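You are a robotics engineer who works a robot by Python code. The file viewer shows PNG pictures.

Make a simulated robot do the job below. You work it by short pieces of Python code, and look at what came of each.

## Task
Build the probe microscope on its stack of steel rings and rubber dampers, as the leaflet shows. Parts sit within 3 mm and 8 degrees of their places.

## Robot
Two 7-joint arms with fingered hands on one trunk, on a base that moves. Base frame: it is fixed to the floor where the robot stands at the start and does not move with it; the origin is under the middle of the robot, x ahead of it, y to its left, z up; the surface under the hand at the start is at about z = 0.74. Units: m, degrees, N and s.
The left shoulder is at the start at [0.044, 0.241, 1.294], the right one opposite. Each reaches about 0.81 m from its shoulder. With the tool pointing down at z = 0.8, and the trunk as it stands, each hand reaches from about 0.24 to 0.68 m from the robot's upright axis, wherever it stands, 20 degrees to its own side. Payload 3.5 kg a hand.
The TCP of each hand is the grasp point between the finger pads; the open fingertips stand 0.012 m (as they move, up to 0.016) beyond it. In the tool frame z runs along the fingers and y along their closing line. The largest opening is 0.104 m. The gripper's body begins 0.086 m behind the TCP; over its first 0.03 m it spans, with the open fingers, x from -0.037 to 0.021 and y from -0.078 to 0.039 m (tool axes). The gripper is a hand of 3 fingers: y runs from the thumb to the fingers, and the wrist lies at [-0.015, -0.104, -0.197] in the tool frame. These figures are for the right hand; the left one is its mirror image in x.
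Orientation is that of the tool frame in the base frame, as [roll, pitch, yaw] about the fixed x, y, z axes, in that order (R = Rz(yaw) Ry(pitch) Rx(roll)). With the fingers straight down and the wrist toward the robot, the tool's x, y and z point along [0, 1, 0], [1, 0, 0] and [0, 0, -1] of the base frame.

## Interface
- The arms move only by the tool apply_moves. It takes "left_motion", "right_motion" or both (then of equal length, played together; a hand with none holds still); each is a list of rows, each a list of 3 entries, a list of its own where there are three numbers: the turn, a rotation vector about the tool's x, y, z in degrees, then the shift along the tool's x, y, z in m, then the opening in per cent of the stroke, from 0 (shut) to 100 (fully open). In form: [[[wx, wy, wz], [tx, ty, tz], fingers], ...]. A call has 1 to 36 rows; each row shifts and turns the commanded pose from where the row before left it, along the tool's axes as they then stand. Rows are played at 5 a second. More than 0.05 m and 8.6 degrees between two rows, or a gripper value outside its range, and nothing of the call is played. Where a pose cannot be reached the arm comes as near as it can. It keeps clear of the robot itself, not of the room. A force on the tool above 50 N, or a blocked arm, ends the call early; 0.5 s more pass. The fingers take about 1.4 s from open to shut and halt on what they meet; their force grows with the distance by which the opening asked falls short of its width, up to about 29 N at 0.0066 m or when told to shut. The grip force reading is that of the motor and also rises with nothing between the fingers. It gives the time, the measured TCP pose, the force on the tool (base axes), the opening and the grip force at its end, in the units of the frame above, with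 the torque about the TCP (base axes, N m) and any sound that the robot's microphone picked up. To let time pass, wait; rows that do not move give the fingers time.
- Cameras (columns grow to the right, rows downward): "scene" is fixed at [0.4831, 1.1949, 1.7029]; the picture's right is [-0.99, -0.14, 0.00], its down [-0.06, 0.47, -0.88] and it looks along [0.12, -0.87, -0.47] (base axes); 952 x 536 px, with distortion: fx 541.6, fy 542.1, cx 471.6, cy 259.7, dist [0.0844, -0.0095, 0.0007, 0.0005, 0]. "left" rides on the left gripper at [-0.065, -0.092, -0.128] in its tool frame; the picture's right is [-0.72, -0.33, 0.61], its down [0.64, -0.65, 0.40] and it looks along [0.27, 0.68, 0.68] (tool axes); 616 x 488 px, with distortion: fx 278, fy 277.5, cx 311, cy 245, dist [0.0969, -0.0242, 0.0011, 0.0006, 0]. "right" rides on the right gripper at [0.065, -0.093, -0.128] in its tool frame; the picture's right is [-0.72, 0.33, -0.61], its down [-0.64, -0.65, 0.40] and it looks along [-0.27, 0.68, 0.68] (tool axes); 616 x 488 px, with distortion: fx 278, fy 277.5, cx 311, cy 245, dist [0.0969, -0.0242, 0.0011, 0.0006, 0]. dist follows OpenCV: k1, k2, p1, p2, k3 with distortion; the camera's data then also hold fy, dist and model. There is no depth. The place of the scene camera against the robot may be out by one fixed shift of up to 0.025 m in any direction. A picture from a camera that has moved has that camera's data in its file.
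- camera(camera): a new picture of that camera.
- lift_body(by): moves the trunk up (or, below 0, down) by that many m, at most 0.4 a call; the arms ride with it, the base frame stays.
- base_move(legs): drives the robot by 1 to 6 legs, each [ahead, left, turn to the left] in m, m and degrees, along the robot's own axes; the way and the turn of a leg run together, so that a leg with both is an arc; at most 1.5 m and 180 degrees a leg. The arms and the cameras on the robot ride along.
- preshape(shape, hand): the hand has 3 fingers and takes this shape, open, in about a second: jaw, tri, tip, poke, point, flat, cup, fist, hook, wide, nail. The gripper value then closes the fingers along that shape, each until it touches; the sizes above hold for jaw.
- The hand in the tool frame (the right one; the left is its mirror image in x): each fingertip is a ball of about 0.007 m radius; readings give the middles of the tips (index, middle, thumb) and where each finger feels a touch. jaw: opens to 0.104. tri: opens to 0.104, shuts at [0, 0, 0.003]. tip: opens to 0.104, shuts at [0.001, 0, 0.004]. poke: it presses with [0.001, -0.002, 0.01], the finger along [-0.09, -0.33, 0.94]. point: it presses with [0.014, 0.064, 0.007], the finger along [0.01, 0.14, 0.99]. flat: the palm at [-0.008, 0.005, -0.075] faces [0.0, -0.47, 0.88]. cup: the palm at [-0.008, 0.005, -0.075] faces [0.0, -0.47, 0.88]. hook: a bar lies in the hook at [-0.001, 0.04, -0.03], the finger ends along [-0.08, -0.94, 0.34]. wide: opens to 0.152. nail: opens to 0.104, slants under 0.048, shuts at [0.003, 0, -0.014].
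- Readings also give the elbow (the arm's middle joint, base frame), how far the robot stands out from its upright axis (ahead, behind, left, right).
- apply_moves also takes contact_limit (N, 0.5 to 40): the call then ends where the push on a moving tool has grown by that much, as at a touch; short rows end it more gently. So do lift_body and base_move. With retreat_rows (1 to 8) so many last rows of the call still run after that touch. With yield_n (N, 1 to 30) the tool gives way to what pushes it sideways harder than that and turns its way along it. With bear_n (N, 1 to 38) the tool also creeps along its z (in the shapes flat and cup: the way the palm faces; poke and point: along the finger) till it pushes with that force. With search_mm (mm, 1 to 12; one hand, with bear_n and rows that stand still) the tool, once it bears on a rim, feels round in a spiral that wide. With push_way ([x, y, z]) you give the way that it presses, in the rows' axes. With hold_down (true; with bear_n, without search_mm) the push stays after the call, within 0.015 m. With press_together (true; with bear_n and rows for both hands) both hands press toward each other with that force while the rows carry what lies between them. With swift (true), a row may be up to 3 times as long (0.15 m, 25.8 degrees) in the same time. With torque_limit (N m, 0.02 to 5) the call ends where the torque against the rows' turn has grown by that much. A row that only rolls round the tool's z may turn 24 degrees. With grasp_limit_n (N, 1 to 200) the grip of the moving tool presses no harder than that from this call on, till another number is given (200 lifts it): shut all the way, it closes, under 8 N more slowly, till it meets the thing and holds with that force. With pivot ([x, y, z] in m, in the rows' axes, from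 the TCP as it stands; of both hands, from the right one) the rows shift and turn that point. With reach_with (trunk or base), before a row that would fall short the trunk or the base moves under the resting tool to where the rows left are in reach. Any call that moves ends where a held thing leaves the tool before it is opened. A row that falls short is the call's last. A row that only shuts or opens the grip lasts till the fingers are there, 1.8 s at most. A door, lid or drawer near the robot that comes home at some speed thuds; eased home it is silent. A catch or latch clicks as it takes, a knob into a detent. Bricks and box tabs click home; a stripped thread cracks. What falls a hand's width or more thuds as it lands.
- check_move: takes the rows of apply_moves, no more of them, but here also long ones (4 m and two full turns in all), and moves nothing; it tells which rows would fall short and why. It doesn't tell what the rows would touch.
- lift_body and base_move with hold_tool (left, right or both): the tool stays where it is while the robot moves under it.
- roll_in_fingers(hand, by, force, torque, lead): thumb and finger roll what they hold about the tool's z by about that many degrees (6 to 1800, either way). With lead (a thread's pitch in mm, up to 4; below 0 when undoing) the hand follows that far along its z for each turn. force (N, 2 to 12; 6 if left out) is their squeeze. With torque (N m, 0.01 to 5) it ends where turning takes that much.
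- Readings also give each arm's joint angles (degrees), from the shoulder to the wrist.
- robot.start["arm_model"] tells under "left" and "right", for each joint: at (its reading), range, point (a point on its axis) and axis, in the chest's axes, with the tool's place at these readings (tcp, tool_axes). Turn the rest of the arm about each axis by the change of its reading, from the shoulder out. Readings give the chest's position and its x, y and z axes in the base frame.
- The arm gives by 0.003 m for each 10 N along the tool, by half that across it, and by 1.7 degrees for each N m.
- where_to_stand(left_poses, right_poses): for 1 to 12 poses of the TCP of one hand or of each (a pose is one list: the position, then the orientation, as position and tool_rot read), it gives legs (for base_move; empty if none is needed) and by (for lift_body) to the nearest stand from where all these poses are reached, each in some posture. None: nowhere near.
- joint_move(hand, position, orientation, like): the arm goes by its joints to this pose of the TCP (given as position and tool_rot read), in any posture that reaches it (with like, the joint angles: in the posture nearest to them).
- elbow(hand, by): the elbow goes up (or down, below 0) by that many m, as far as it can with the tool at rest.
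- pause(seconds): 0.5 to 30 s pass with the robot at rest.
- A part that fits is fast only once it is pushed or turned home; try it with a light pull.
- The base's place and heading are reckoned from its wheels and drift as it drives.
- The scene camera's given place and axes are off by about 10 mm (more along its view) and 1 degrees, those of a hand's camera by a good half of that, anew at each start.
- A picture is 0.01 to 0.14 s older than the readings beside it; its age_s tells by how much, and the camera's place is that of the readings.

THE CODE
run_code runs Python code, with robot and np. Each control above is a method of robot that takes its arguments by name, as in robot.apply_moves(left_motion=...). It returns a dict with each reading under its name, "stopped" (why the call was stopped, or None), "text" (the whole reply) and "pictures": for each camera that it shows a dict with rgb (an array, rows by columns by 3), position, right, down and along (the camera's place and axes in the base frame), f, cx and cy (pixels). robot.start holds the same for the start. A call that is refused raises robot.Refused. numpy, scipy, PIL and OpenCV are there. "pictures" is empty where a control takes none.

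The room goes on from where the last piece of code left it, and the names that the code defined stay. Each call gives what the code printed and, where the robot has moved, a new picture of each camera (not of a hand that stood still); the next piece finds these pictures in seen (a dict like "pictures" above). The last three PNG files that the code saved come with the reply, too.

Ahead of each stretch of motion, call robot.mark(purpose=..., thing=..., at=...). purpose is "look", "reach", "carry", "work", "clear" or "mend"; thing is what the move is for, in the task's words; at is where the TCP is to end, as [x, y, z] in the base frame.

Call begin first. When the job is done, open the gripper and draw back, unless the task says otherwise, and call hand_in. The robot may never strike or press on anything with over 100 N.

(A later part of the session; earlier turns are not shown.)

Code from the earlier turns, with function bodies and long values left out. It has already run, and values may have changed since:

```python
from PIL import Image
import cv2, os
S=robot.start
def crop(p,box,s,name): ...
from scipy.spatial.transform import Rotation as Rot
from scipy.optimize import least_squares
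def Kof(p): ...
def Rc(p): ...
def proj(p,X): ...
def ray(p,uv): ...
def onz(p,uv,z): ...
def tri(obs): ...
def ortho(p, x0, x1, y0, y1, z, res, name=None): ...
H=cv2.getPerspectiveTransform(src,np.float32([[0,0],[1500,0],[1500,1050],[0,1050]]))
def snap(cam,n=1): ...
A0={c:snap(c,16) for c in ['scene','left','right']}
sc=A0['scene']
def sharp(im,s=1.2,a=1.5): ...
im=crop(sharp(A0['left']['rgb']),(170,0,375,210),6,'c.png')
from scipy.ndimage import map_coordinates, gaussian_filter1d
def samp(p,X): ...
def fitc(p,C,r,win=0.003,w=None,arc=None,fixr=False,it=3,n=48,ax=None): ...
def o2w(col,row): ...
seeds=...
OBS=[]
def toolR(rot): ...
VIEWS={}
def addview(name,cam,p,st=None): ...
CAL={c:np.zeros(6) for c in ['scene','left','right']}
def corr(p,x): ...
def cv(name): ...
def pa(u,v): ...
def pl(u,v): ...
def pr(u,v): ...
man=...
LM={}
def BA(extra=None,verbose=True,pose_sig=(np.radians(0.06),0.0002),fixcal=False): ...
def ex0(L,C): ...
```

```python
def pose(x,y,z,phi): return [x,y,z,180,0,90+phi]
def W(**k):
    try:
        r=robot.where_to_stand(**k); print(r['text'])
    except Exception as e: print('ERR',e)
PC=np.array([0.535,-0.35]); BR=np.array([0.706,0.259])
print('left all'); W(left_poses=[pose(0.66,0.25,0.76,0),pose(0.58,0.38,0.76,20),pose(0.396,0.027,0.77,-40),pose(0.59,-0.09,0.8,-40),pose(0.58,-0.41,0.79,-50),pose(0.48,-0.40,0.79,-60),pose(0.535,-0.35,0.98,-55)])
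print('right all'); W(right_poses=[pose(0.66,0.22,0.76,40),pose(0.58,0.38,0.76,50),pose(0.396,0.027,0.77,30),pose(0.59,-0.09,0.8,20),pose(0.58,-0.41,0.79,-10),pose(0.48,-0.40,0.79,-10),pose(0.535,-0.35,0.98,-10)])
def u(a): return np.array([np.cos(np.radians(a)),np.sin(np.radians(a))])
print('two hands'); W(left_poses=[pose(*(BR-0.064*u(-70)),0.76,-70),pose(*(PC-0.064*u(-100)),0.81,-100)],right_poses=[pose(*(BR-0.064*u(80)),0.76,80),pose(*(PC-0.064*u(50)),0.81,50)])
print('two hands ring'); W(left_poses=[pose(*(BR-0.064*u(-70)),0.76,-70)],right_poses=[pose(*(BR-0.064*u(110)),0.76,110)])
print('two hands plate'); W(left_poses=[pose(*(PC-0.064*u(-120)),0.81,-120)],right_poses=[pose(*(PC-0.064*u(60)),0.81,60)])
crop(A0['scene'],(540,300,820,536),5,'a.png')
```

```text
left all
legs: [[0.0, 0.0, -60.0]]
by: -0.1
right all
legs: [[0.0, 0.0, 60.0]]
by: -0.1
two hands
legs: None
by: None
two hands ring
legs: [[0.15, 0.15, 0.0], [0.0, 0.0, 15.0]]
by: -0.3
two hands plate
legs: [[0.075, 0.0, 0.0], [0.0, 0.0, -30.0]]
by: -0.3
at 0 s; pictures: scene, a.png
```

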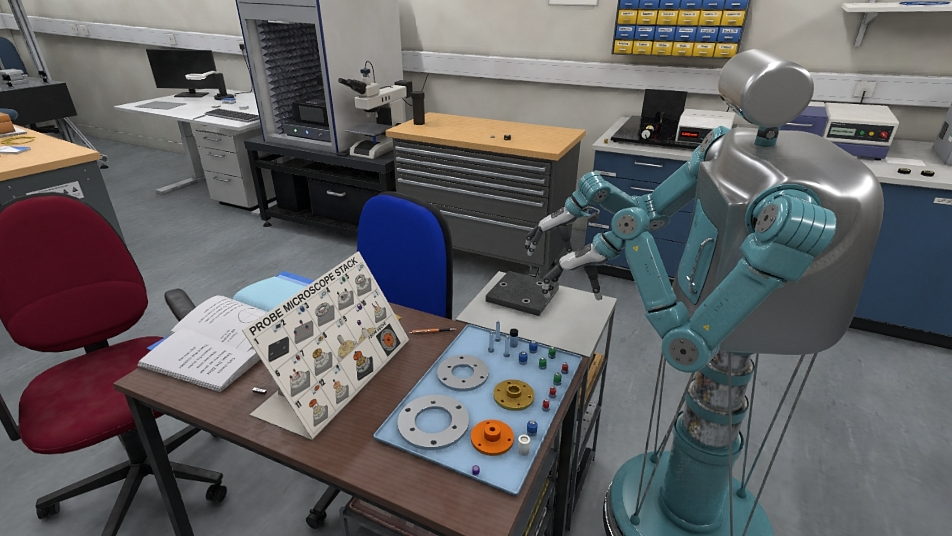

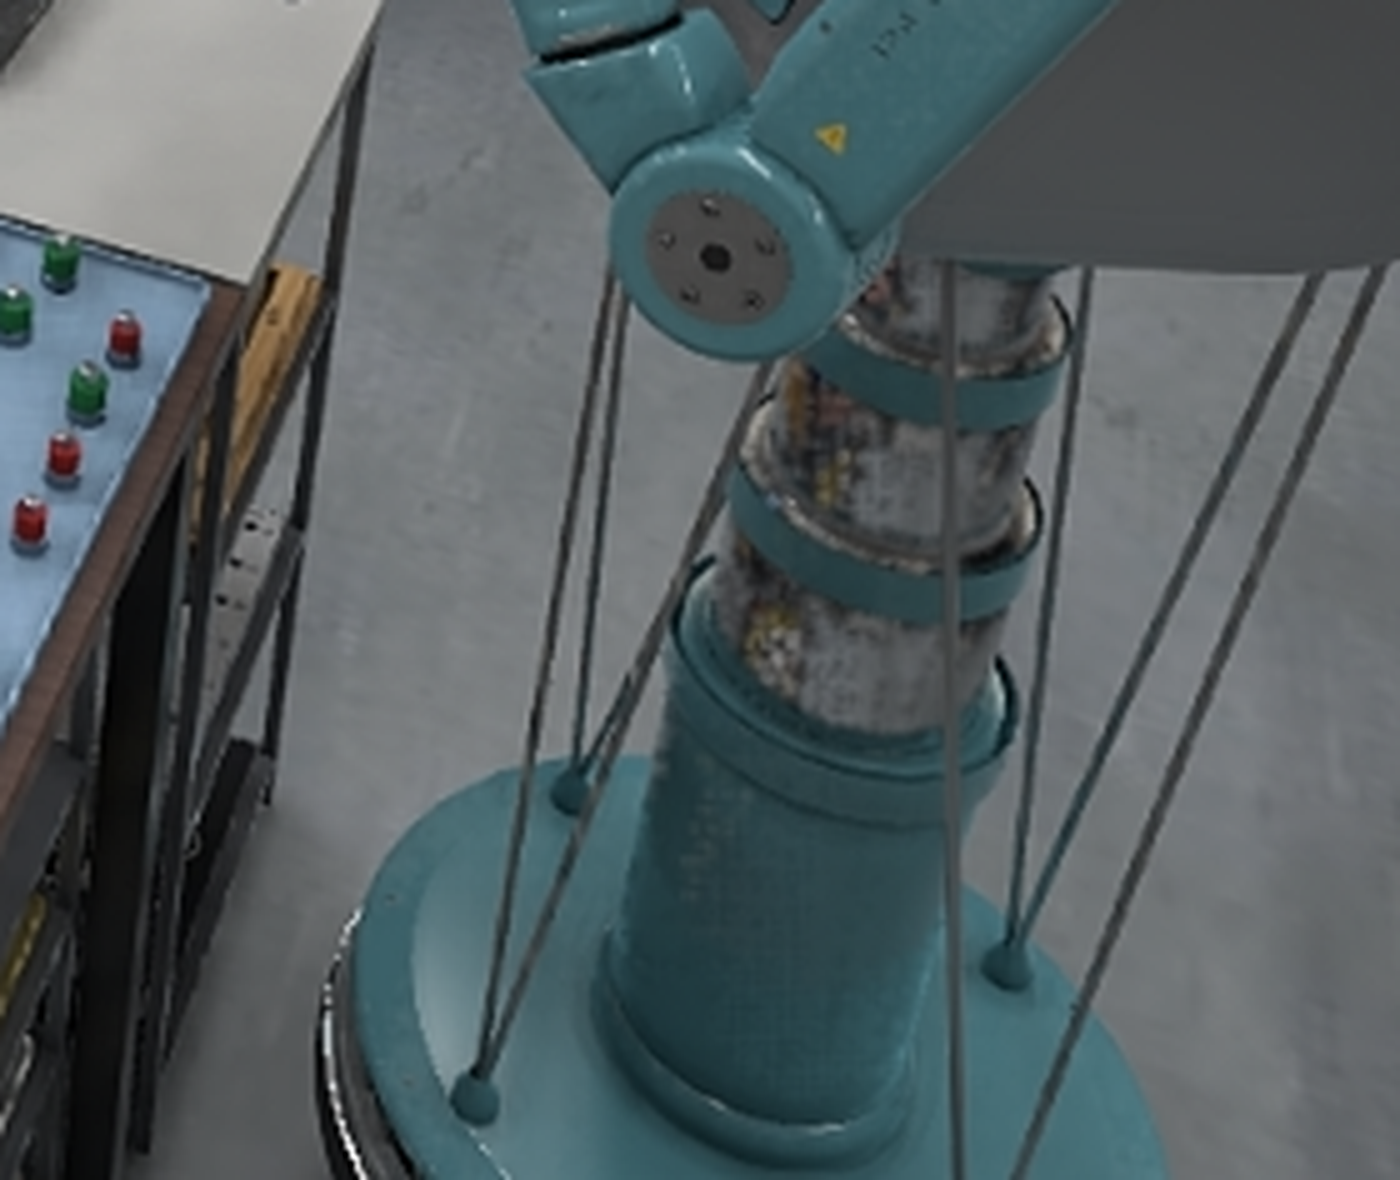

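```python
AM=S['arm_model']
def fk(hand,q):
    m=AM[hand]; R=np.eye(3); t=np.zeros(3); pts=[]
    for i in range(7):
        p=np.array(m['point'][i]); a=np.array(m['axis'][i]); a=a/np.linalg.norm(a); pts.append(R@p+t)
        Ri=Rot.from_rotvec(a*np.radians(q[i]-m['at'][i])).as_matrix(); t=t+R@(p-Ri@p); R=R@Ri
    return R@np.array(m['tcp'])+t,R@np.array(m['tool_axes']).T,pts
def Rz(a): return Rot.from_euler('z',a,degrees=True).as_matrix()
def Rd(phi): return toolR([180,0,90+phi])
CH0=np.array(S['chest axes']).T
def ik(hand,X,R,stand,q0=None,margin=12):
    bx,by,h,dz=stand; Rch=Rz(h)@CH0; c=np.array([bx,by,0])+Rz(h)@np.array([0.0206,0,1.2947+dz])
    Xc=Rch.T@(np.array(X)-c); Rcc=Rch.T@R; rg=np.array(AM[hand]['range']); q0=np.array(q0 if q0 is not None else [40,30,-25,90,0,-70,30.])
    def f(q):
        p,Rq,_=fk(hand,q); return np.r_[(p-Xc)*1000,Rot.from_matrix(Rq@Rcc.T).as_rotvec()*200,(q-q0)*0.003,np.maximum(0,margin-np.minimum(q-rg[:,0],rg[:,1]-q))*0.05]
    o=least_squares(f,np.clip(q0,rg[:,0]+1,rg[:,1]-1),bounds=(rg[:,0],rg[:,1]),max_nfev=60)
    return o.x,np.linalg.norm(o.fun[:6]),Rch@fk(hand,o.x)[2][3]+c
T={'bigring':(0.706,0.259,0.76),'purple':(0.58,0.38,0.76),'white':(0.485,0.315,0.78),'red1':(0.396,0.027,0.77),'red1up':(0.396,0.027,0.86),'green2':(0.43,-0.034,0.85),'farsock':(0.585,-0.41,0.79),'nearsock':(0.478,-0.40,0.79),'top':(0.526,-0.363,1.02)}
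for stand in [(-0.01,-0.18,-30,-0.13),(0,-0.12,-35,-0.13),(-0.04,-0.18,-35,-0.15),(0,0,-60,-0.12),(-0.05,-0.25,-20,-0.15)]:
    sh=np.array(stand[:2])+(Rz(stand[2])@[0.04,0.241,0])[:2]; print(stand,sh)
    for n,X in T.items():
        az=np.degrees(np.arctan2(X[1]-sh[1],X[0]-sh[0])); out=[]
        for d in (0,-25):
            q,e,el=ik('left',X,Rd(az+d),stand); out.append(f'{az+d:5.0f} e{e:5.1f} {np.round(q).astype(int)} elz{el[2]:.2f}')
        print('  ',n.ljust(9),' | '.join(out))
```

```text
(-0.01, -0.18, -30, -0.13) [0.1451 0.0087]
   bigring      24 e  0.0 [ 20  52  11  50  30 -51  22] elz1.00 |    -1 e  0.0 [ 26  52  19  37  50 -50 -26] elz1.01
   purple       40 e  0.0 [ -6  41  51  69  20 -61  21] elz0.95 |    15 e  0.0 [ -6  44  57  61  42 -58 -17] elz0.96
   white        42 e  0.0 [-31  31  53 105  22 -71  41] elz0.95 |    17 e  0.0 [-18  23  66 100  35 -72  -7] elz0.91
   red1          4 e  0.0 [  2  88 -58 142  -2 -73 119] elz1.13 |   -21 e  0.0 [ 13  97 -73 138 -14 -48 110] elz1.17
   red1up        4 e 44.6 [-16 121 -33 144  16 -48 132] elz1.29 |   -21 e 24.2 [-10 125 -50 144 -23 -35 140] elz1.31
   green2       -9 e 14.8 [-24  84  -3 144  26 -71  87] elz1.12 |   -34 e  0.0 [-31  48  23 143  40 -71  24] elz0.99
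   farsock     -44 e  0.0 [ 55  10 -49  59  28 -59  23] elz0.99 |   -69 e  0.0 [ 54   5 -30  50  39 -60 -23] elz0.99
   nearsock    -51 e  0.0 [ 42  14 -47  88  21 -71  26] elz0.94 |   -76 e  0.0 [ 41  13 -38  82  38 -68 -10] elz0.94
   top         -44 e  0.0 [  64   15  -34   96   33 -102   27] elz1.04 |   -69 e  0.0 [ 63  15 -28  90  47 -98   0] elz1.04
(0, -0.12, -35, -0.13) [0.171  0.0545]
   bigring      21 e  0.0 [  5  45  28  68  24 -60  25] elz0.96 |    -4 e  0.0 [  6  47  33  61  45 -56 -15] elz0.97
   purple       39 e  0.0 [-12  31  59  85  17 -68  22] elz0.92 |    14 e  0.0 [-13  33  65  79  37 -65 -13] elz0.93
   white        40 e  0.0 [ 30 111 -95 116  12 -41 145] elz1.24 |    15 e  0.0 [-47  26  57 111  41 -57  20] elz0.99
   red1         -7 e  3.3 [-41  68 -10 144  -5 -73  94] elz1.06 |   -32 e  0.0 [  7  94 -69 141 -16 -51 104] elz1.16
   red1up       -7 e 61.5 [-21 120 -28 144  16 -44 128] elz1.28 |   -32 e 38.8 [-19 127 -44 144 -35 -35 148] elz1.31
   green2      -19 e 25.1 [-12  71  -9 144  27 -78  72] elz1.06 |   -44 e  6.8 [-33  58  18 144  40 -65  30] elz1.03
   farsock     -48 e  0.0 [ 58   8 -48  52  29 -56  20] elz1.00 |   -73 e  0.0 [ 58   2 -28  40  40 -57 -27] elz1.01
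   nearsock    -56 e  0.0 [ 46  13 -50  81  23 -68  27] elz0.95 |   -81 e  0.0 [ 45  10 -39  75  39 -66 -12] elz0.95
   top         -50 e  0.0 [  66   13  -35   91   33 -100   25] elz1.04 |   -75 e  0.0 [ 66  14 -30  85  47 -95  -1] elz1.05
(-0.04, -0.18, -35, -0.15) [ 0.131  -0.0055]
   bigring      25 e  0.0 [ 20  56  16  43  32 -51  19] elz0.99 |    -0 e  0.0 [ 32  57  22  25  50 -49 -32] elz1.02
   purple       41 e  0.0 [ -6  44  59  64  20 -62  17] elz0.94 |    16 e  0.0 [ -7  47  65  55  41 -60 -20] elz0.96
   white        42 e  0.0 [-18  25  66 102  17 -78  24] elz0.90 |    17 e  0.0 [-19  25  73  97  36 -75  -8] elz0.90
   red1          7 e  0.0 [ 14  97 -70 143   2 -70 126] elz1.15 |   -18 e  0.0 [ 24 104 -83 139 -12 -46 116] elz1.19
   red1up        7 e 40.3 [ -6 128 -44 144  20 -42 136] elz1.31 |   -18 e 20.8 [-52  39  52 144  51 -70  26] elz1.01
   green2       -5 e 13.3 [-12 113 -25 144  25 -56 117] elz1.24 |   -30 e  0.0 [-23  32  34 143  42 -87  12] elz0.91
   farsock     -42 e  0.0 [ 53  14 -36  62  24 -64  19] elz0.97 |   -67 e  0.0 [ 54  11 -24  53  38 -63 -22] elz0.97
   nearsock    -49 e  0.0 [ 40  17 -38  91  20 -75  25] elz0.92 |   -74 e  0.0 [ 41  18 -33  85  39 -71  -8] elz0.93
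   top         -42 e  0.0 [  66   22  -32   95   36 -103   28] elz1.03 |   -67 e  0.0 [  64   20  -22   89   46 -101   -1] elz1.03
(0, 0, -60, -0.12) [0.2287 0.0859]
   bigring      20 e  0.0 [-17  26  65  88  16 -67  24] elz0.93 |    -5 e  0.0 [-18  28  71  82  37 -63 -11] elz0.93
   purple       40 e  0.0 [-45  14  69 101  22 -64  49] elz0.98 |    15 e  0.0 [  85  138 -139   96    9  -17  107] elz1.18
   white        42 e  0.0 [  59  125 -138  127    2  -53  161] elz1.25 |    17 e  0.0 [  58  128 -143  123  -27  -43  161] elz1.25
   red1        -19 e 15.3 [-53  65 -13 144 -20 -78 110] elz1.08 |   -44 e  2.5 [-44  95 -36 144 -32 -67 126] elz1.16
   red1up      -19 e 86.3 [-30 118 -55 144 -38 -56 172] elz1.26 |   -44 e 58.9 [-15 118 -71 144 -58 -50 160] elz1.28
   green2      -31 e 47.6 [-30 116 -23 144   8 -53 133] elz1.26 |   -56 e 26.3 [-22 121 -42 144 -27 -41 139] elz1.29
   farsock     -54 e  0.0 [ 49  19 -24  56  21 -59  16] elz0.99 |   -79 e  0.0 [ 53  19 -17  46  40 -57 -25] elz1.00
   nearsock    -63 e  0.0 [ 38  21 -30  81  20 -68  23] elz0.95 |   -88 e  0.0 [ 40  22 -26  74  40 -64 -11] elz0.96
   top         -56 e  0.0 [  57   25  -18   95   27 -103   21] elz1.03 |   -81 e  0.0 [ 59  30 -18  89  46 -96  -1] elz1.04
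(-0.05, -0.25, -20, -0.15) [ 0.07   -0.0372]
   bigring      25 e 34.4 [ 60  44  -2  11  22 -34   3] elz1.05 |    -0 e 46.8 [ 58  46   3  11  45 -37 -39] elz1.05
   purple       39 e  1.8 [ 49  57  -4  11  39 -39   4] elz1.05 |    14 e 15.4 [ 45  58  14  11  51 -42 -40] elz1.05
   white        40 e  0.0 [  0  39  44  84  19 -72  21] elz0.92 |    15 e  0.0 [ -2  41  49  77  39 -68 -12] elz0.93
   red1         11 e  0.0 [ 11  89 -50 132  15 -63 103] elz1.12 |   -14 e  0.0 [ 17  96 -59 128  11 -37  89] elz1.15
   red1up       11 e  0.0 [-21  49  23 142  28 -92  53] elz0.96 |   -14 e  0.0 [-15  33  34 137  42 -91  10] elz0.90
   green2        1 e  0.0 [ -4  61  -2 136  31 -85  59] elz0.99 |   -24 e  0.0 [-17  67  12 131  48 -64  32] elz1.03
   farsock     -36 e  0.0 [ 63   5 -54  48  34 -56  20] elz1.00 |   -61 e  0.0 [ 67   3 -48  34  57 -52 -24] elz1.02
   nearsock    -42 e  0.0 [ 47  13 -51  85  24 -71  28] elz0.94 |   -67 e  0.0 [ 46  11 -40  78  40 -69 -10] elz0.94
   top         -36 e  0.0 [ 71  13 -38  87  36 -98  26] elz1.05 |   -61 e  0.0 [ 70  13 -31  80  49 -94  -2] elz1.05
at 0 s; pictures: none, as the robot has not moved
```

```python
T={'bigring':(0.706,0.259,0.76,5),'bigring_up':(0.706,0.259,0.85,5),'purple':(0.58,0.38,0.76,0),'white':(0.485,0.315,0.78,-10),'blue3':(0.475,0.26,0.77,-20),'red3':(0.442,0.175,0.77,-45),'red1':(0.396,0.027,0.77,-60),'red1up':(0.396,0.027,0.87,-60),'green2':(0.43,-0.034,0.87,-60),'probeup':(0.54,-0.07,0.95,-60),'farsock':(0.585,-0.41,0.79,-60),'nearsock':(0.478,-0.40,0.79,-60),'top':(0.526,-0.363,1.02,-60)}
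for stand in [(-0.01,-0.16,-30,-0.12),(-0.02,-0.14,-35,-0.11),(-0.03,-0.15,-30,-0.14)]:
    sh=np.array(stand[:2])+(Rz(stand[2])@[0.04,0.241,0])[:2]; print(stand,sh)
    for n,X in T.items():
        q,e,el=ik('left',X[:3],Rd(X[3]),stand,q0=[20,35,10,90,30,-70,0]); print('  ',n.ljust(10),f'e{e:5.1f} {np.round(q).astype(int)} el{el.round(2)}')
    for X in [(0.36,-0.52,0.9,40),(0.33,-0.5,0.92,50)]:
        q,e,el=ik('right',X[:3],Rd(X[3]),stand); print('   R',f'e{e:5.1f} {np.round(q).astype(int)} el{el.round(2)}')
# cart corners
print(onz(cv('scene'),[(360+695/5,260+57/5),(360+1283/5,260+192/5),(360+1143/5,260+483/5),(360+478/5,260+298/5)],0.752))
```

```text
(-0.01, -0.16, -30, -0.12) [0.1451 0.0287]
   bigring    e  0.0 [ 22  47  22  46  39 -51 -12] el[0.34 0.18 1.  ]
   bigring_up e  0.0 [ 20  51  27  61  37 -66  -5] el[0.33 0.2  1.01]
   purple     e  0.0 [ -1  43  61  56  47 -63 -40] el[0.25 0.22 0.97]
   white      e  0.0 [-14  24  70  92  50 -79 -41] el[0.16 0.19 0.92]
   blue3      e  0.0 [-15  20  66  99  53 -80 -44] el[0.14 0.18 0.91]
   red3       e  0.0 [-26  21  54 108  66 -80 -53] el[0.11 0.2  0.93]
   red1       e  0.0 [-33  25  30 127  60 -69 -39] el[0.1  0.22 0.95]
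   red1up     e  0.0 [-25  26  43 139  66 -91 -29] el[0.13 0.21 0.93]
   green2     e  0.0 [-15  35  25 136  58 -86 -16] el[0.19 0.21 0.94]
   probeup    e  0.0 [ 21  44  10 116  63 -95 -11] el[0.33 0.17 0.98]
   farsock    e  0.0 [ 58   5 -42  45  39 -53  -7] el[ 0.37 -0.1   1.01]
   nearsock   e  0.0 [ 39   7 -38  81  22 -68   7] el[ 0.32 -0.05  0.94]
   top        e  0.0 [ 64  13 -32  90  40 -96  10] el[ 0.41 -0.06  1.04]
   R e  0.0 [ 47  23 -29  92  64 -88 -33] el[ 0.03 -0.59  0.98]
   R e  0.0 [ 47  25 -29  98  71 -93 -36] el[ 0.03 -0.59  0.99]
(-0.02, -0.14, -35, -0.11) [0.151  0.0345]
   bigring    e  0.0 [ 15  48  28  48  39 -50 -10] el[0.33 0.19 1.  ]
   bigring_up e  0.0 [ 12  50  36  64  36 -66  -5] el[0.33 0.2  1.01]
   purple     e  0.0 [ -5  40  68  58  46 -63 -41] el[0.25 0.22 0.97]
   white      e  0.0 [-16  21  75  93  50 -78 -41] el[0.16 0.19 0.93]
   blue3      e  0.0 [-16  16  71  99  51 -80 -46] el[0.14 0.17 0.91]
   red3       e  0.0 [-29  18  57 108  66 -77 -53] el[0.11 0.21 0.94]
   red1       e  0.0 [-36  23  32 127  58 -66 -38] el[0.1  0.23 0.96]
   red1up     e  0.0 [-28  22  46 140  64 -89 -29] el[0.12 0.22 0.94]
   green2     e  0.0 [-19  32  29 137  56 -85 -16] el[0.19 0.21 0.94]
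   probeup    e  0.0 [ 14  44  16 117  61 -94 -11] el[0.33 0.17 0.98]
   farsock    e  0.0 [ 57   7 -37  43  37 -52  -8] el[ 0.37 -0.1   1.02]
   nearsock   e  0.0 [ 37   7 -33  79  20 -67   7] el[ 0.32 -0.05  0.95]
   top        e  0.0 [ 60  14 -26  90  35 -97   8] el[ 0.4  -0.07  1.04]
   R e  0.0 [ 52  16 -31  78  63 -87 -42] el[ 0.03 -0.55  1.01]
   R e  0.0 [ 53  20 -35  86  71 -91 -44] el[ 0.02 -0.57  1.01]
(-0.03, -0.15, -30, -0.14) [0.1251 0.0387]
   bigring    e  0.0 [ 29  48  19  42  37 -52 -12] el[0.33 0.18 0.99]
   bigring_up e  0.0 [ 28  52  22  57  36 -67  -5] el[0.33 0.2  1.  ]
   purple     e  0.0 [  1  45  57  57  46 -64 -36] el[0.25 0.23 0.96]
   white      e  0.0 [-14  28  67  93  50 -79 -35] el[0.15 0.21 0.91]
   blue3      e  0.0 [-16  24  62 100  53 -80 -38] el[0.13 0.2  0.9 ]
   red3       e  0.0 [-22  24  53 109  65 -83 -48] el[0.11 0.21 0.91]
   red1       e  0.0 [-28  28  30 127  59 -74 -34] el[0.1  0.23 0.92]
   red1up     e  0.0 [-18  30  41 138  67 -95 -24] el[0.14 0.22 0.91]
   green2     e  0.0 [ -7  38  23 134  60 -89 -12] el[0.21 0.22 0.92]
   probeup    e  0.0 [ 29  42   7 111  61 -99 -12] el[0.33 0.16 0.96]
   farsock    e  0.0 [ 65   2 -44  34  45 -50 -12] el[ 0.36 -0.11  1.03]
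   nearsock   e  0.0 [ 43   5 -37  76  23 -69   5] el[ 0.31 -0.06  0.93]
   top        e  0.0 [ 70  13 -34  82  43 -94   9] el[ 0.39 -0.06  1.05]
   R e  0.0 [ 51  19 -26  86  62 -91 -36] el[ 0.04 -0.57  0.98]
   R e  0.0 [ 52  24 -30  92  71 -94 -38] el[ 0.03 -0.59  0.98]
[[ 0.6223 -0.4998  0.752 ]
 [ 0.2225 -0.3724  0.752 ]
 [ 0.3276 -0.0474  0.752 ]
 [ 0.7254 -0.1739  0.752 ]]
at 0 s; pictures: none, as the robot has not moved
```

```python
robot.mark(purpose='reach',thing='blue damper',at=[0.483,-0.051,0.775])
r=robot.base_move(legs=[[0.025,-0.163,-31]]); print(r['text'])
if not r['stopped']:
    ST=r; A1={c:snap(c,8) for c in ['left','right']}
    for c in A1: addview(c+'1',c,A1[c],r)
    Image.fromarray(A1['left']['rgb']).save('a.png')
```

```text
time_s: 2.2
left_position: [0.3687, -0.2961, 1.0283]
left_tool_rot: [-180.0, 0.0, 59.3]
left_force: [0.1, -0.7, 0.4]
left_moment: [0.03, 0.0, -0.03]
left_opening: 0.1038
left_finger_force: 0.0
left_shape: jaw
left_fingertips: [[-0.0056, 0.0581, 0.0032], [0.0118, 0.0588, 0.0037], [0.0, -0.0597, 0.0021]]
left_joint angles: [22.3, 0.8, -33.0, 130.5, -10.2, -114.0, 27.6]
left_elbow: [0.2358, -0.0512, 1.0171]
right_position: [0.272, -0.5725, 0.9872]
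right_tool_rot: [180.0, 0.0, 59.2]
right_force: [0.9, 0.1, 0.1]
right_moment: [0.02, 0.03, 0.0]
right_opening: 0.1035
right_finger_force: 0.0
right_shape: jaw
right_fingertips: [[0.006, 0.058, 0.0031], [-0.0107, 0.0586, 0.004], [-0.0001, -0.0593, 0.0019]]
right_joint angles: [25.8, 30.0, -27.7, 122.5, 17.9, -93.8, 37.6]
right_elbow: [-0.0682, -0.5776, 1.0542]
trunk travel left (down, up): [-0.389, 0.365]
robot x, y, heading: [-0.0191, -0.1667, -30.7]
stands out: [0.535, 0.24, 0.303, 0.452]
chest position: [0.0018, -0.1789, 1.2956]
chest axes: [[0.8578, -0.5096, -0.0673], [0.5108, 0.8597, 0.0006], [0.0575, -0.0348, 0.9977]]
at 2 s; pictures: scene, right, left, a.png
```

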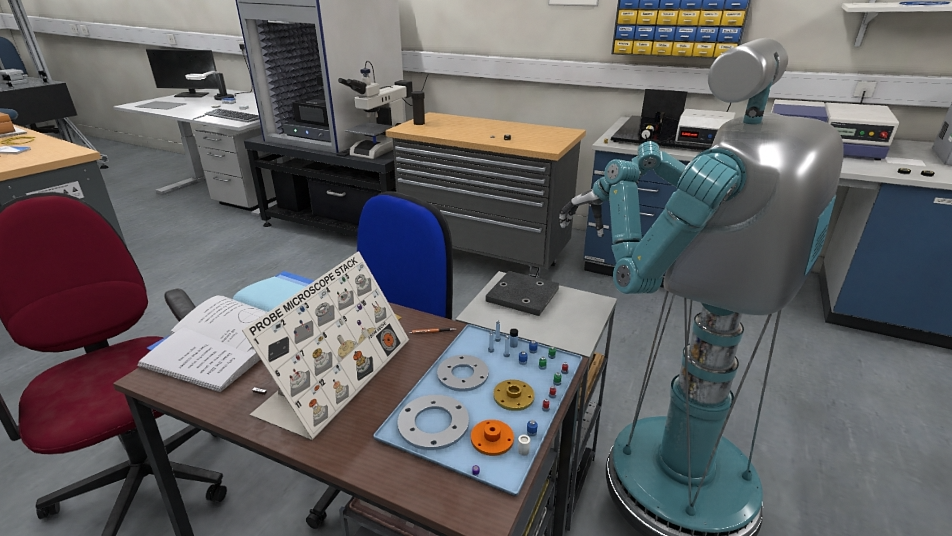

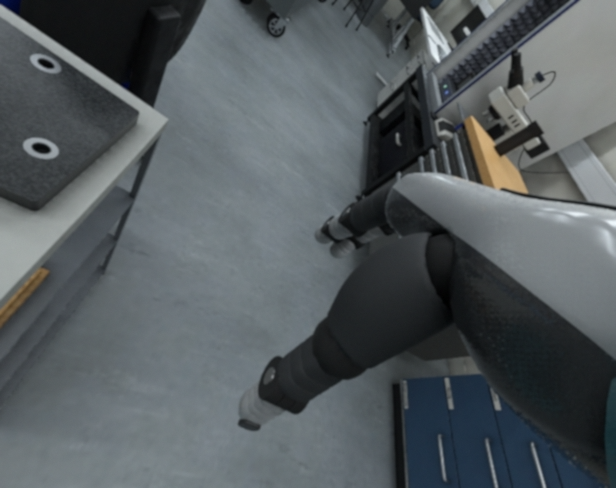

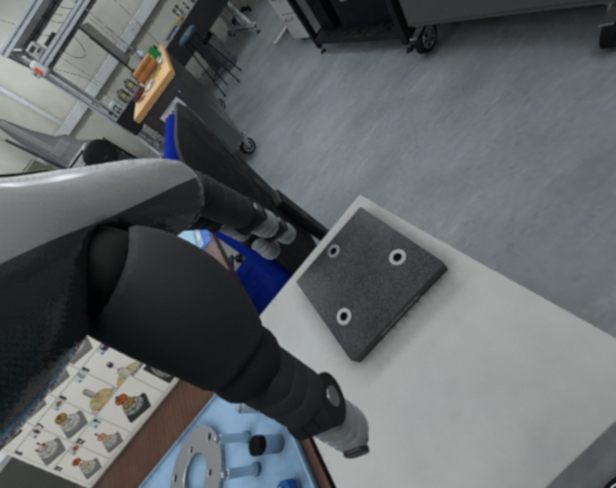

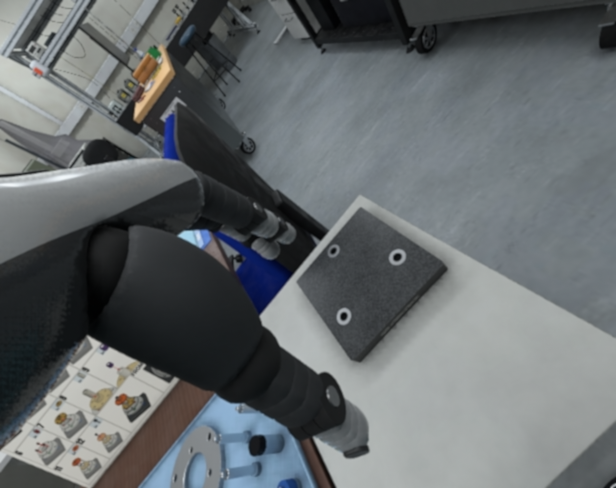

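```python
A1['scene']=snap('scene',8); addview('scene1','scene',A1['scene'])
r=robot.lift_body(by=-0.12); print(r['text']); ST=r
A2={c:snap(c,8) for c in ['left','right']}
for c in A2: addview(c+'2',c,A2[c],r)
```

```text
time_s: 4.2
left_position: [0.3689, -0.2955, 0.9088]
left_tool_rot: [179.9, 0.0, 59.3]
left_force: [-0.8, 0.7, -0.2]
left_moment: [0.01, 0.03, 0.01]
left_opening: 0.1038
left_finger_force: 0.1
left_shape: jaw
left_fingertips: [[-0.0056, 0.0581, 0.0032], [0.0118, 0.0588, 0.0037], [0.0, -0.0597, 0.0021]]
left_joint angles: [18.6, -7.4, -31.0, 136.4, -21.5, -114.1, 16.5]
left_elbow: [0.2049, -0.0814, 0.884]
right_position: [0.2712, -0.5729, 0.8669]
right_tool_rot: [179.9, 0.0, 59.2]
right_force: [-0.1, 0.7, 0.2]
right_moment: [-0.03, 0.02, 0.04]
right_opening: 0.1035
right_finger_force: 0.0
right_shape: jaw
right_fingertips: [[0.006, 0.058, 0.0031], [-0.0107, 0.0586, 0.004], [-0.0001, -0.0593, 0.0019]]
right_joint angles: [23.1, 24.9, -21.3, 129.4, 13.0, -98.3, 31.8]
right_elbow: [-0.0576, -0.5606, 0.9081]
trunk travel left (down, up): [-0.269, 0.485]
robot x, y, heading: [-0.0192, -0.1669, -30.7]
stands out: [0.535, 0.24, 0.3, 0.427]
chest position: [0.0267, -0.1937, 1.1751]
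chest axes: [[0.8495, -0.5051, -0.1525], [0.5111, 0.8595, -0.0001], [0.1312, -0.0779, 0.9883]]
at 4 s; pictures: scene, right, left
```

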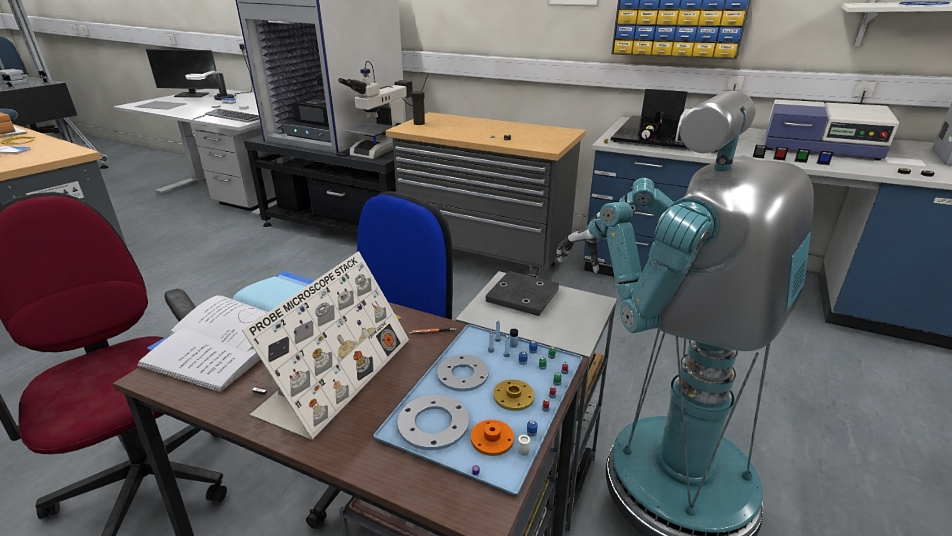

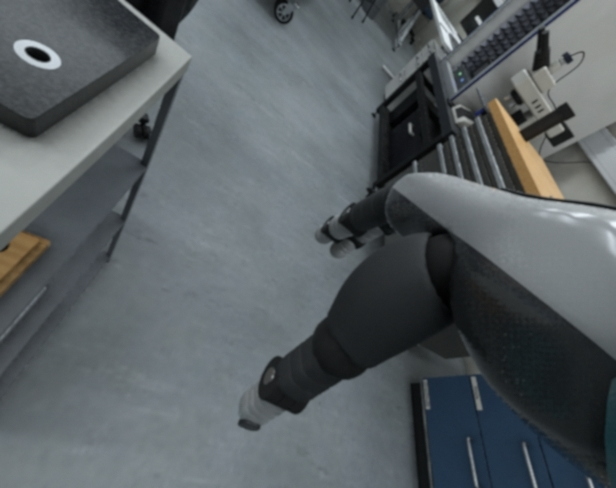

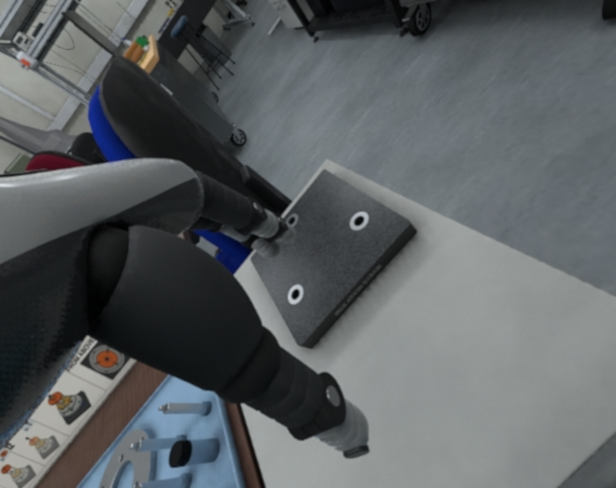

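```python
for v in ['left','right']: VIEWS[v]['loose']=15
OBS=[o for o in OBS if o[0] not in('P1','P2','P3')]; LM.pop('P1',None)
def vis(p,X,m=8):
    uv=proj(p,X)[0]; h,w=p['rgb'].shape[:2]; return m<uv[0]<w-m and m<uv[1]<h-m and (np.array(X)-p['position'])@p['along']>0.02 and np.dot((np.array(X)-p['position'])/np.linalg.norm(np.array(X)-p['position']),p['along'])>0.5
pg={'P1':[0.516,-0.280,0.7744]}
pg['P2']=onz(cv('right'),[960/3,1258/3],0.7744)[0]; pg['P3']=onz(cv('scene1'),[360+717/5-.5,260+121/5-.5],0.7744)[0]
man={('P1','left1'):(344,316),('P2','left1'):(397,257),('P3','left1'):(334,250),('P1','left2'):(295,294),('P2','left2'):(359,220),('P2','right1'):(41,148),('P3','right1'):(45,63),('P2','right2'):(37,54)}
for k in pg:
    for v in ['scene1','right','left1','left2','right1','right2']:
        p=cv(v)
        if (k,v) in man: C=onz(p,man[k,v],0.7744)[0]
        elif v=='scene1' or (v=='right' and k!='P3'): C=pg[k]
        else: continue
        f=fitc(p,C,0.0125,0.003,w=(-1,-1,-1)); g=fitc(p,f['C'],0.006,0.002,w=(1,1,1))
        print(k,v,f['C'],round(f['r']*2e3,1),round(f['mad']*1e3,2),g['C'],round(g['r']*2e3,1)); OBS.append((k,v,f['uv'],1.))
crop(A1['left'],(160,395,320,488),8,'a.png'); crop(A2['left'],(90,370,250,488),8,'b.png'); crop(A2['left'],(240,150,430,360),5,'c.png')
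```

```text
P1 scene1 [ 0.516  -0.281   0.7744] 27.3 0.3 [ 0.5158 -0.2804  0.7744] 12.4
P1 right [ 0.5159 -0.2805  0.7744] 26.2 0.06 [ 0.5159 -0.2804  0.7744] 12.3
P1 left1 [ 0.5207 -0.2851  0.7744] 26.5 0.09 [ 0.5206 -0.285   0.7744] 12.3
P1 left2 [ 0.5214 -0.2849  0.7744] 26.4 0.08 [ 0.5214 -0.2849  0.7744] 12.5
P2 scene1 [ 0.4754 -0.399   0.7744] 26.8 0.3 [ 0.4759 -0.3996  0.7744] 12.0
P2 right [ 0.4761 -0.3955  0.7744] 26.0 0.08 [ 0.4761 -0.3954  0.7744] 12.2
P2 left1 [ 0.4798 -0.4017  0.7744] 26.3 0.06 [ 0.4796 -0.4015  0.7744] 12.4
P2 left2 [ 0.4802 -0.4013  0.7744] 26.2 0.09 [ 0.4801 -0.4013  0.7744] 12.6
P2 right1 [ 0.4794 -0.4005  0.7744] 26.2 0.12 [ 0.4795 -0.4005  0.7744] 13.1
P2 right2 [ 0.476  -0.4019  0.7744] 25.9 0.08 [ 0.476  -0.4018  0.7744] 13.3
P3 scene1 [ 0.5973 -0.3762  0.7744] 28.6 0.69 [ 0.5966 -0.3761  0.7744] 12.4
P3 left1 [ 0.6008 -0.3783  0.7744] 26.4 0.17 [ 0.6009 -0.3783  0.7744] 11.7
P3 right1 [ 0.6006 -0.3765  0.7744] 26.1 0.11 [ 0.6006 -0.3764  0.7744] 12.8
at 4 s; pictures: a.png, b.png, c.png
```

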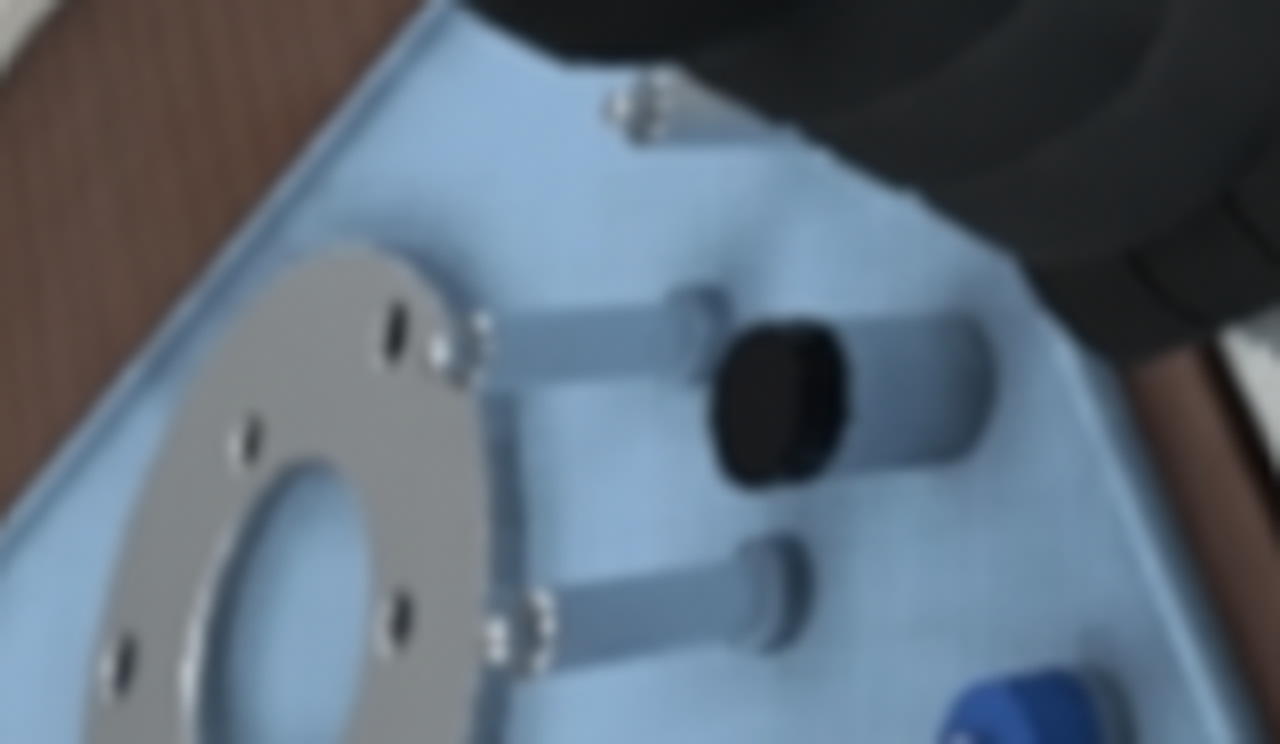

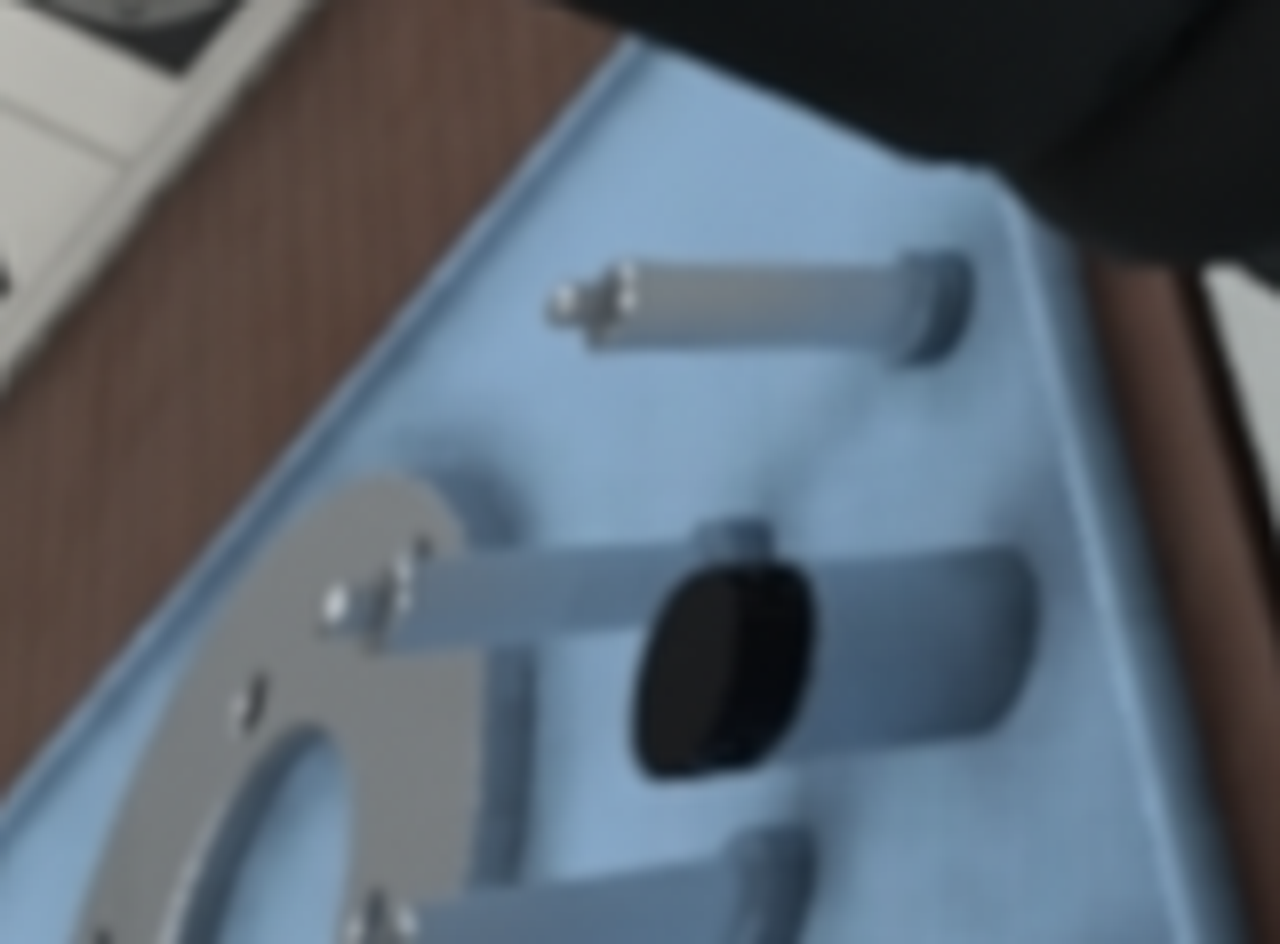

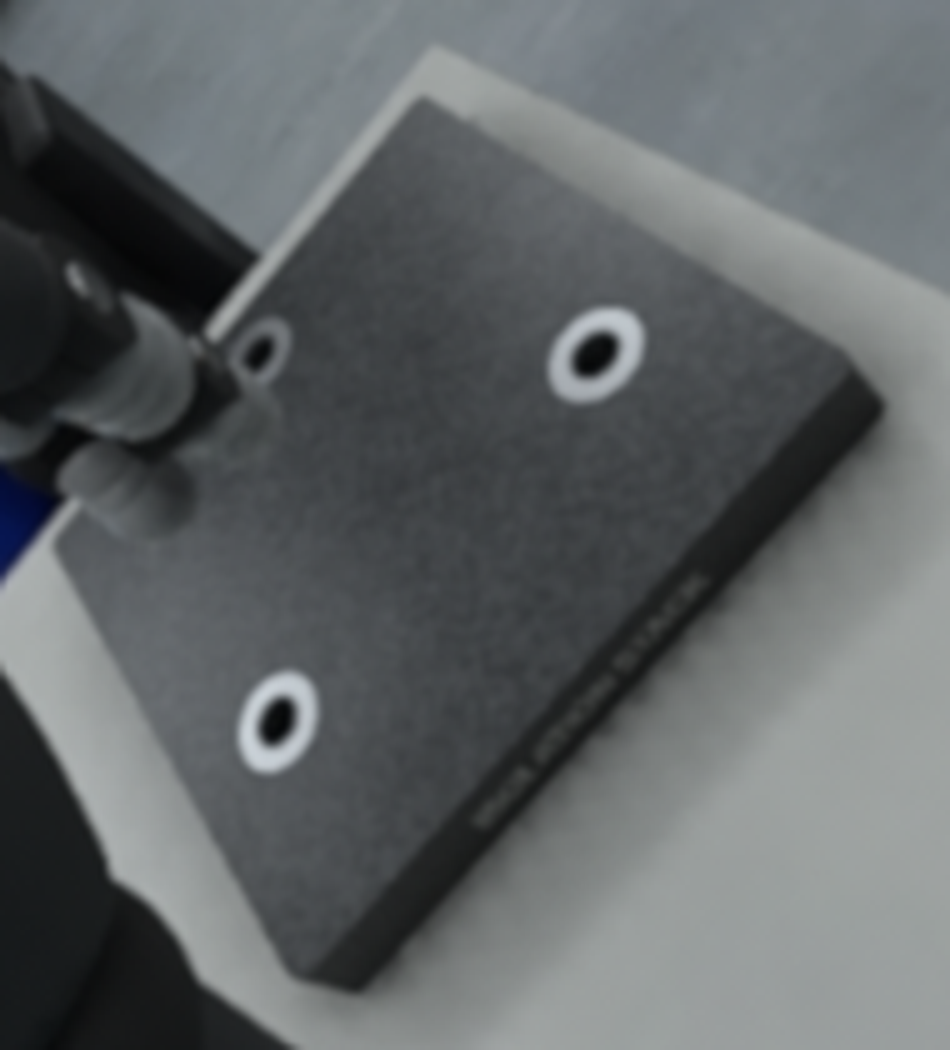

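```python
for v in ['left','right']: VIEWS[v]['loose']=1; VIEWS[v]['ep0']=True
EP=np.zeros(3)
def epoch(q,e):
    R=Rot.from_rotvec([0,0,e[2]]).as_matrix(); q=dict(q); q['position']=R@q['position']+[e[0],e[1],0]
    for k in('right','down','along'): q[k]=R@q[k]
    return q
def cv(name):
    v=VIEWS[name]; v['p'].setdefault('_f',v['p']['rgb'].astype(np.float32)); q=corr(v['p'],CAL[v['cam']])
    if 'd' in v: q=corr(q,v['d'])
    return epoch(q,EP) if v.get('ep0') else q
from scipy.sparse import lil_matrix
ZG=[['Bo1','Bo2','Bo3','Bi1','Bi2','Bi3'],['So1','So2','So3','Si1','Si2','Si3'],['Yo1','Yo2','Yo3','Yi1','Yi2','Yi3'],['b1','b2','b3'],['g1','g2','g3'],['r1','r2','r3'],['p1','p2','p3'],['P1','P2','P3']]
EXTRA=[]
def BA(verbose=True,pose_sig=(np.radians(0.05),0.00015),show=None):
    global EP
    names=sorted({o[0] for o in OBS if sum(q[0]==o[0] for q in OBS)>=2}); obs=[o for o in OBS if o[0] in names]
    for n in names:
        if n not in LM: LM[n]=tri([(cv(o[1]),o[2]) for o in obs if o[0]==n])[0]
    vs=sorted({o[1] for o in obs}); hv=[v for v in vs if VIEWS[v]['cam']!='scene']; cams=['scene','left','right']
    ni={n:i for i,n in enumerate(names)}
    G={v:([ni[o[0]] for o in obs if o[1]==v],np.array([o[2] for o in obs if o[1]==v]),np.array([o[3] for o in obs if o[1]==v])) for v in vs}
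    sig={'scene':np.r_[[0.015]*3,[0.02]*3],'left':np.r_[[0.008]*3,0.004,0.004,0.008],'right':np.r_[[0.008]*3,0.004,0.004,0.008]}
    ps=np.r_[[pose_sig[0]]*3,[pose_sig[1]]*3]; n0=21+6*len(hv)
    def un(x): return {c:x[6*i:6*i+6] for i,c in enumerate(cams)},x[18:21],{v:x[21+6*i:27+6*i] for i,v in enumerate(hv)},x[n0:].reshape(-1,3)
    def rv(v,C,E,D,L):
        q=corr(VIEWS[v]['p'],C[VIEWS[v]['cam']])
        if v in D: q=corr(q,D[v])
        if VIEWS[v].get('ep0'): q=epoch(q,E)
        i,uv,w=G[v]; e=(proj(q,L[i])-uv)*w[:,None]/0.2; return (e/np.sqrt(np.sqrt(1+(e**2).sum(1)/4))[:,None]).ravel()
    def rp(C,E,D,L):
        r=[C[c]/sig[c] for c in cams]+[E/0.015]+[D[v]/(ps*VIEWS[v].get('loose',1)) for v in hv]
        for g in ZG:
            z=np.array([L[ni[n]][2] for n in g if n in ni])
            if len(z)>1: r.append((z-z.mean())/0.0001)
        for e in EXTRA: r.append(np.atleast_1d(e({n:L[i] for n,i in ni.items()},C)))
        return np.concatenate(r)
    def f(x):
        a=un(x); return np.concatenate([rv(v,*a) for v in vs]+[rp(*a)])
    def jac(x):
        r0=f(x); J=np.zeros((len(r0),len(x))); h=1e-6; k=0
        for v in vs:
            m=2*len(G[v][0]); ci=cams.index(VIEWS[v]['cam']); cols=list(range(6*ci,6*ci+6))+([18,19,20] if VIEWS[v].get('ep0') else [])+(list(range(21+6*hv.index(v),27+6*hv.index(v))) if v in hv else [])
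            for c in cols:
                y=x.copy(); y[c]+=h; J[k:k+m,c]=(rv(v,*un(y))-r0[k:k+m])/h
            for a in range(3):
                y=x.copy(); y[n0+a::3]+=h; d=(rv(v,*un(y))-r0[k:k+m])/h
                J[np.arange(k,k+m),n0+3*np.repeat(G[v][0],2)+a]=d
            k+=m
        for c in range(len(x)):
            y=x.copy(); y[c]+=h; J[k:,c]=(rp(*un(y))-r0[k:])/h
        return J
    x0=np.concatenate([CAL[c] for c in cams]+[EP]+[VIEWS[v].get('d',np.zeros(6)) for v in hv]+[LM[n] for n in names])
    o=least_squares(f,x0,jac=jac,x_scale=1e-3,max_nfev=25); C,E,D,L=un(o.x); CAL.update({c:C[c].copy() for c in C}); EP=E.copy()
    for v in D: VIEWS[v]['d']=D[v].copy()
    for n in names: LM[n]=L[ni[n]].copy()
    sd=np.sqrt(np.diag(np.linalg.inv(o.jac.T@o.jac)))
    if verbose:
        for i,c in enumerate(cams): print(c,np.degrees(CAL[c][:3]).round(2),(CAL[c][3:]*1e3).round(1),'sd',np.degrees(sd[6*i:6*i+3]).round(2),(sd[6*i+3:6*i+6]*1e3).round(1))
        print('EP',EP,'cost',o.cost,len(obs))
        for v in vs:
            i,uv,w=G[v]; e=np.linalg.norm(proj(cv(v),L[i])-uv,axis=1); print(v,len(i),'med',np.median(e).round(2),'bad',[(names[a],float(round(b,1))) for a,b in zip(i,e) if b>0.9], '' if v not in D else f'{np.degrees(D[v][:3]).round(2)}{(D[v][3:]*1e3).round(1)}')
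        for n in (show or []):
            if n in ni: print(n,LM[n],(sd[n0+3*ni[n]:n0+3*ni[n]+3]*1e3).round(1))
f1=lambda u,v:np.array([160+u/8-.5,395+v/8-.5]); f2=lambda u,v:np.array([90+u/8-.5,370+v/8-.5])
for n,uv in {'So2':f1(393,333),'Si1':f1(246,440),'Si3':f1(398,618),'Si2':f1(119,665),'p2':f1(617,110),'p1':f1(438,352),'p3':f1(493,640),'k':f1(758,406)}.items():
    print(n,proj(cv('left1'),LM[n])[0]-uv); OBS.append((n,'left1',uv,0.4))
for n,uv in {'p2':f2(556,303),'p1':f2(330,606),'k':f2(688,673),'Si1':f2(250,700)}.items():
    print(n,proj(cv('left2'),LM[n])[0]-uv); OBS.append((n,'left2',uv,0.3))
BA(show=['P1','P2','P3','b1','b2','Si1','k'])
```

```text
So2 [2.5182 3.2853]
Si1 [3.0085 3.2884]
Si3 [2.9305 3.6953]
Si2 [11.7619 29.7787]
p2 [2.3913 4.369 ]
p1 [2.4081 4.7011]
p3 [3.3381 4.7652]
k [2.1176 4.6292]
p2 [3.7724 5.8876]
p1 [3.6714 6.1032]
k [2.1578 6.1682]
Si1 [3.8471 4.1477]
scene [-0.08  0.37 -0.13] [  1.7   4.7 -10. ] sd [0.16 0.27 0.22] [8.9 6.  8.7]
left [-0.32 -0.18  0.22] [ 1.9  2.1 10.1] sd [0.2  0.18 0.2 ] [3.  3.  4.8]
right [0.23 0.24 0.17] [ 3.  -1.  -8.4] sd [0.2  0.19 0.21] [3.  3.  4.9]
EP [ 0.0055  0.0015 -0.0039] cost 82.46299234114497 101
left 31 med 0.1 bad [] [-0.06  0.   -0.01][-0.  -0.1 -0. ]
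left1 11 med 0.26 bad [('Si2', 27.1)] [ 0.06  0.06 -0.01][-0.1  0.1  0. ]
left2 6 med 0.5 bad [] [-0.01 -0.06  0.02][ 0.1 -0.  -0. ]
right 16 med 0.12 bad [] [-0.02  0.06  0.02][-0.  0. -0.]
right1 2 med 0.07 bad [] [ 0.05 -0.04  0.02][0. 0. 0.]
right2 1 med 0.1 bad [] [-0.03 -0.01 -0.03][ 0.  -0.1 -0. ]
scene 31 med 0.15 bad [] 
scene1 3 med 0.09 bad [] 
P1 [ 0.5234 -0.2842  0.7702] [4.1 3.5 4.3]
P2 [ 0.4826 -0.4016  0.7702] [4.1 3.5 4.3]
P3 [ 0.6047 -0.3777  0.7702] [4.3 3.7 4.3]
b1 [0.516  0.0035 0.785 ] [4.4 3.7 4.4]
b2 [ 0.4902 -0.051   0.785 ] [4.3 3.6 4.4]
Si1 [0.7114 0.0622 0.7601] [4.9 4.2 4.4]
k [ 0.5465 -0.0694  0.8013] [4.3 3.7 4.3]
at 4 s; pictures: none, as the robot has not moved
```

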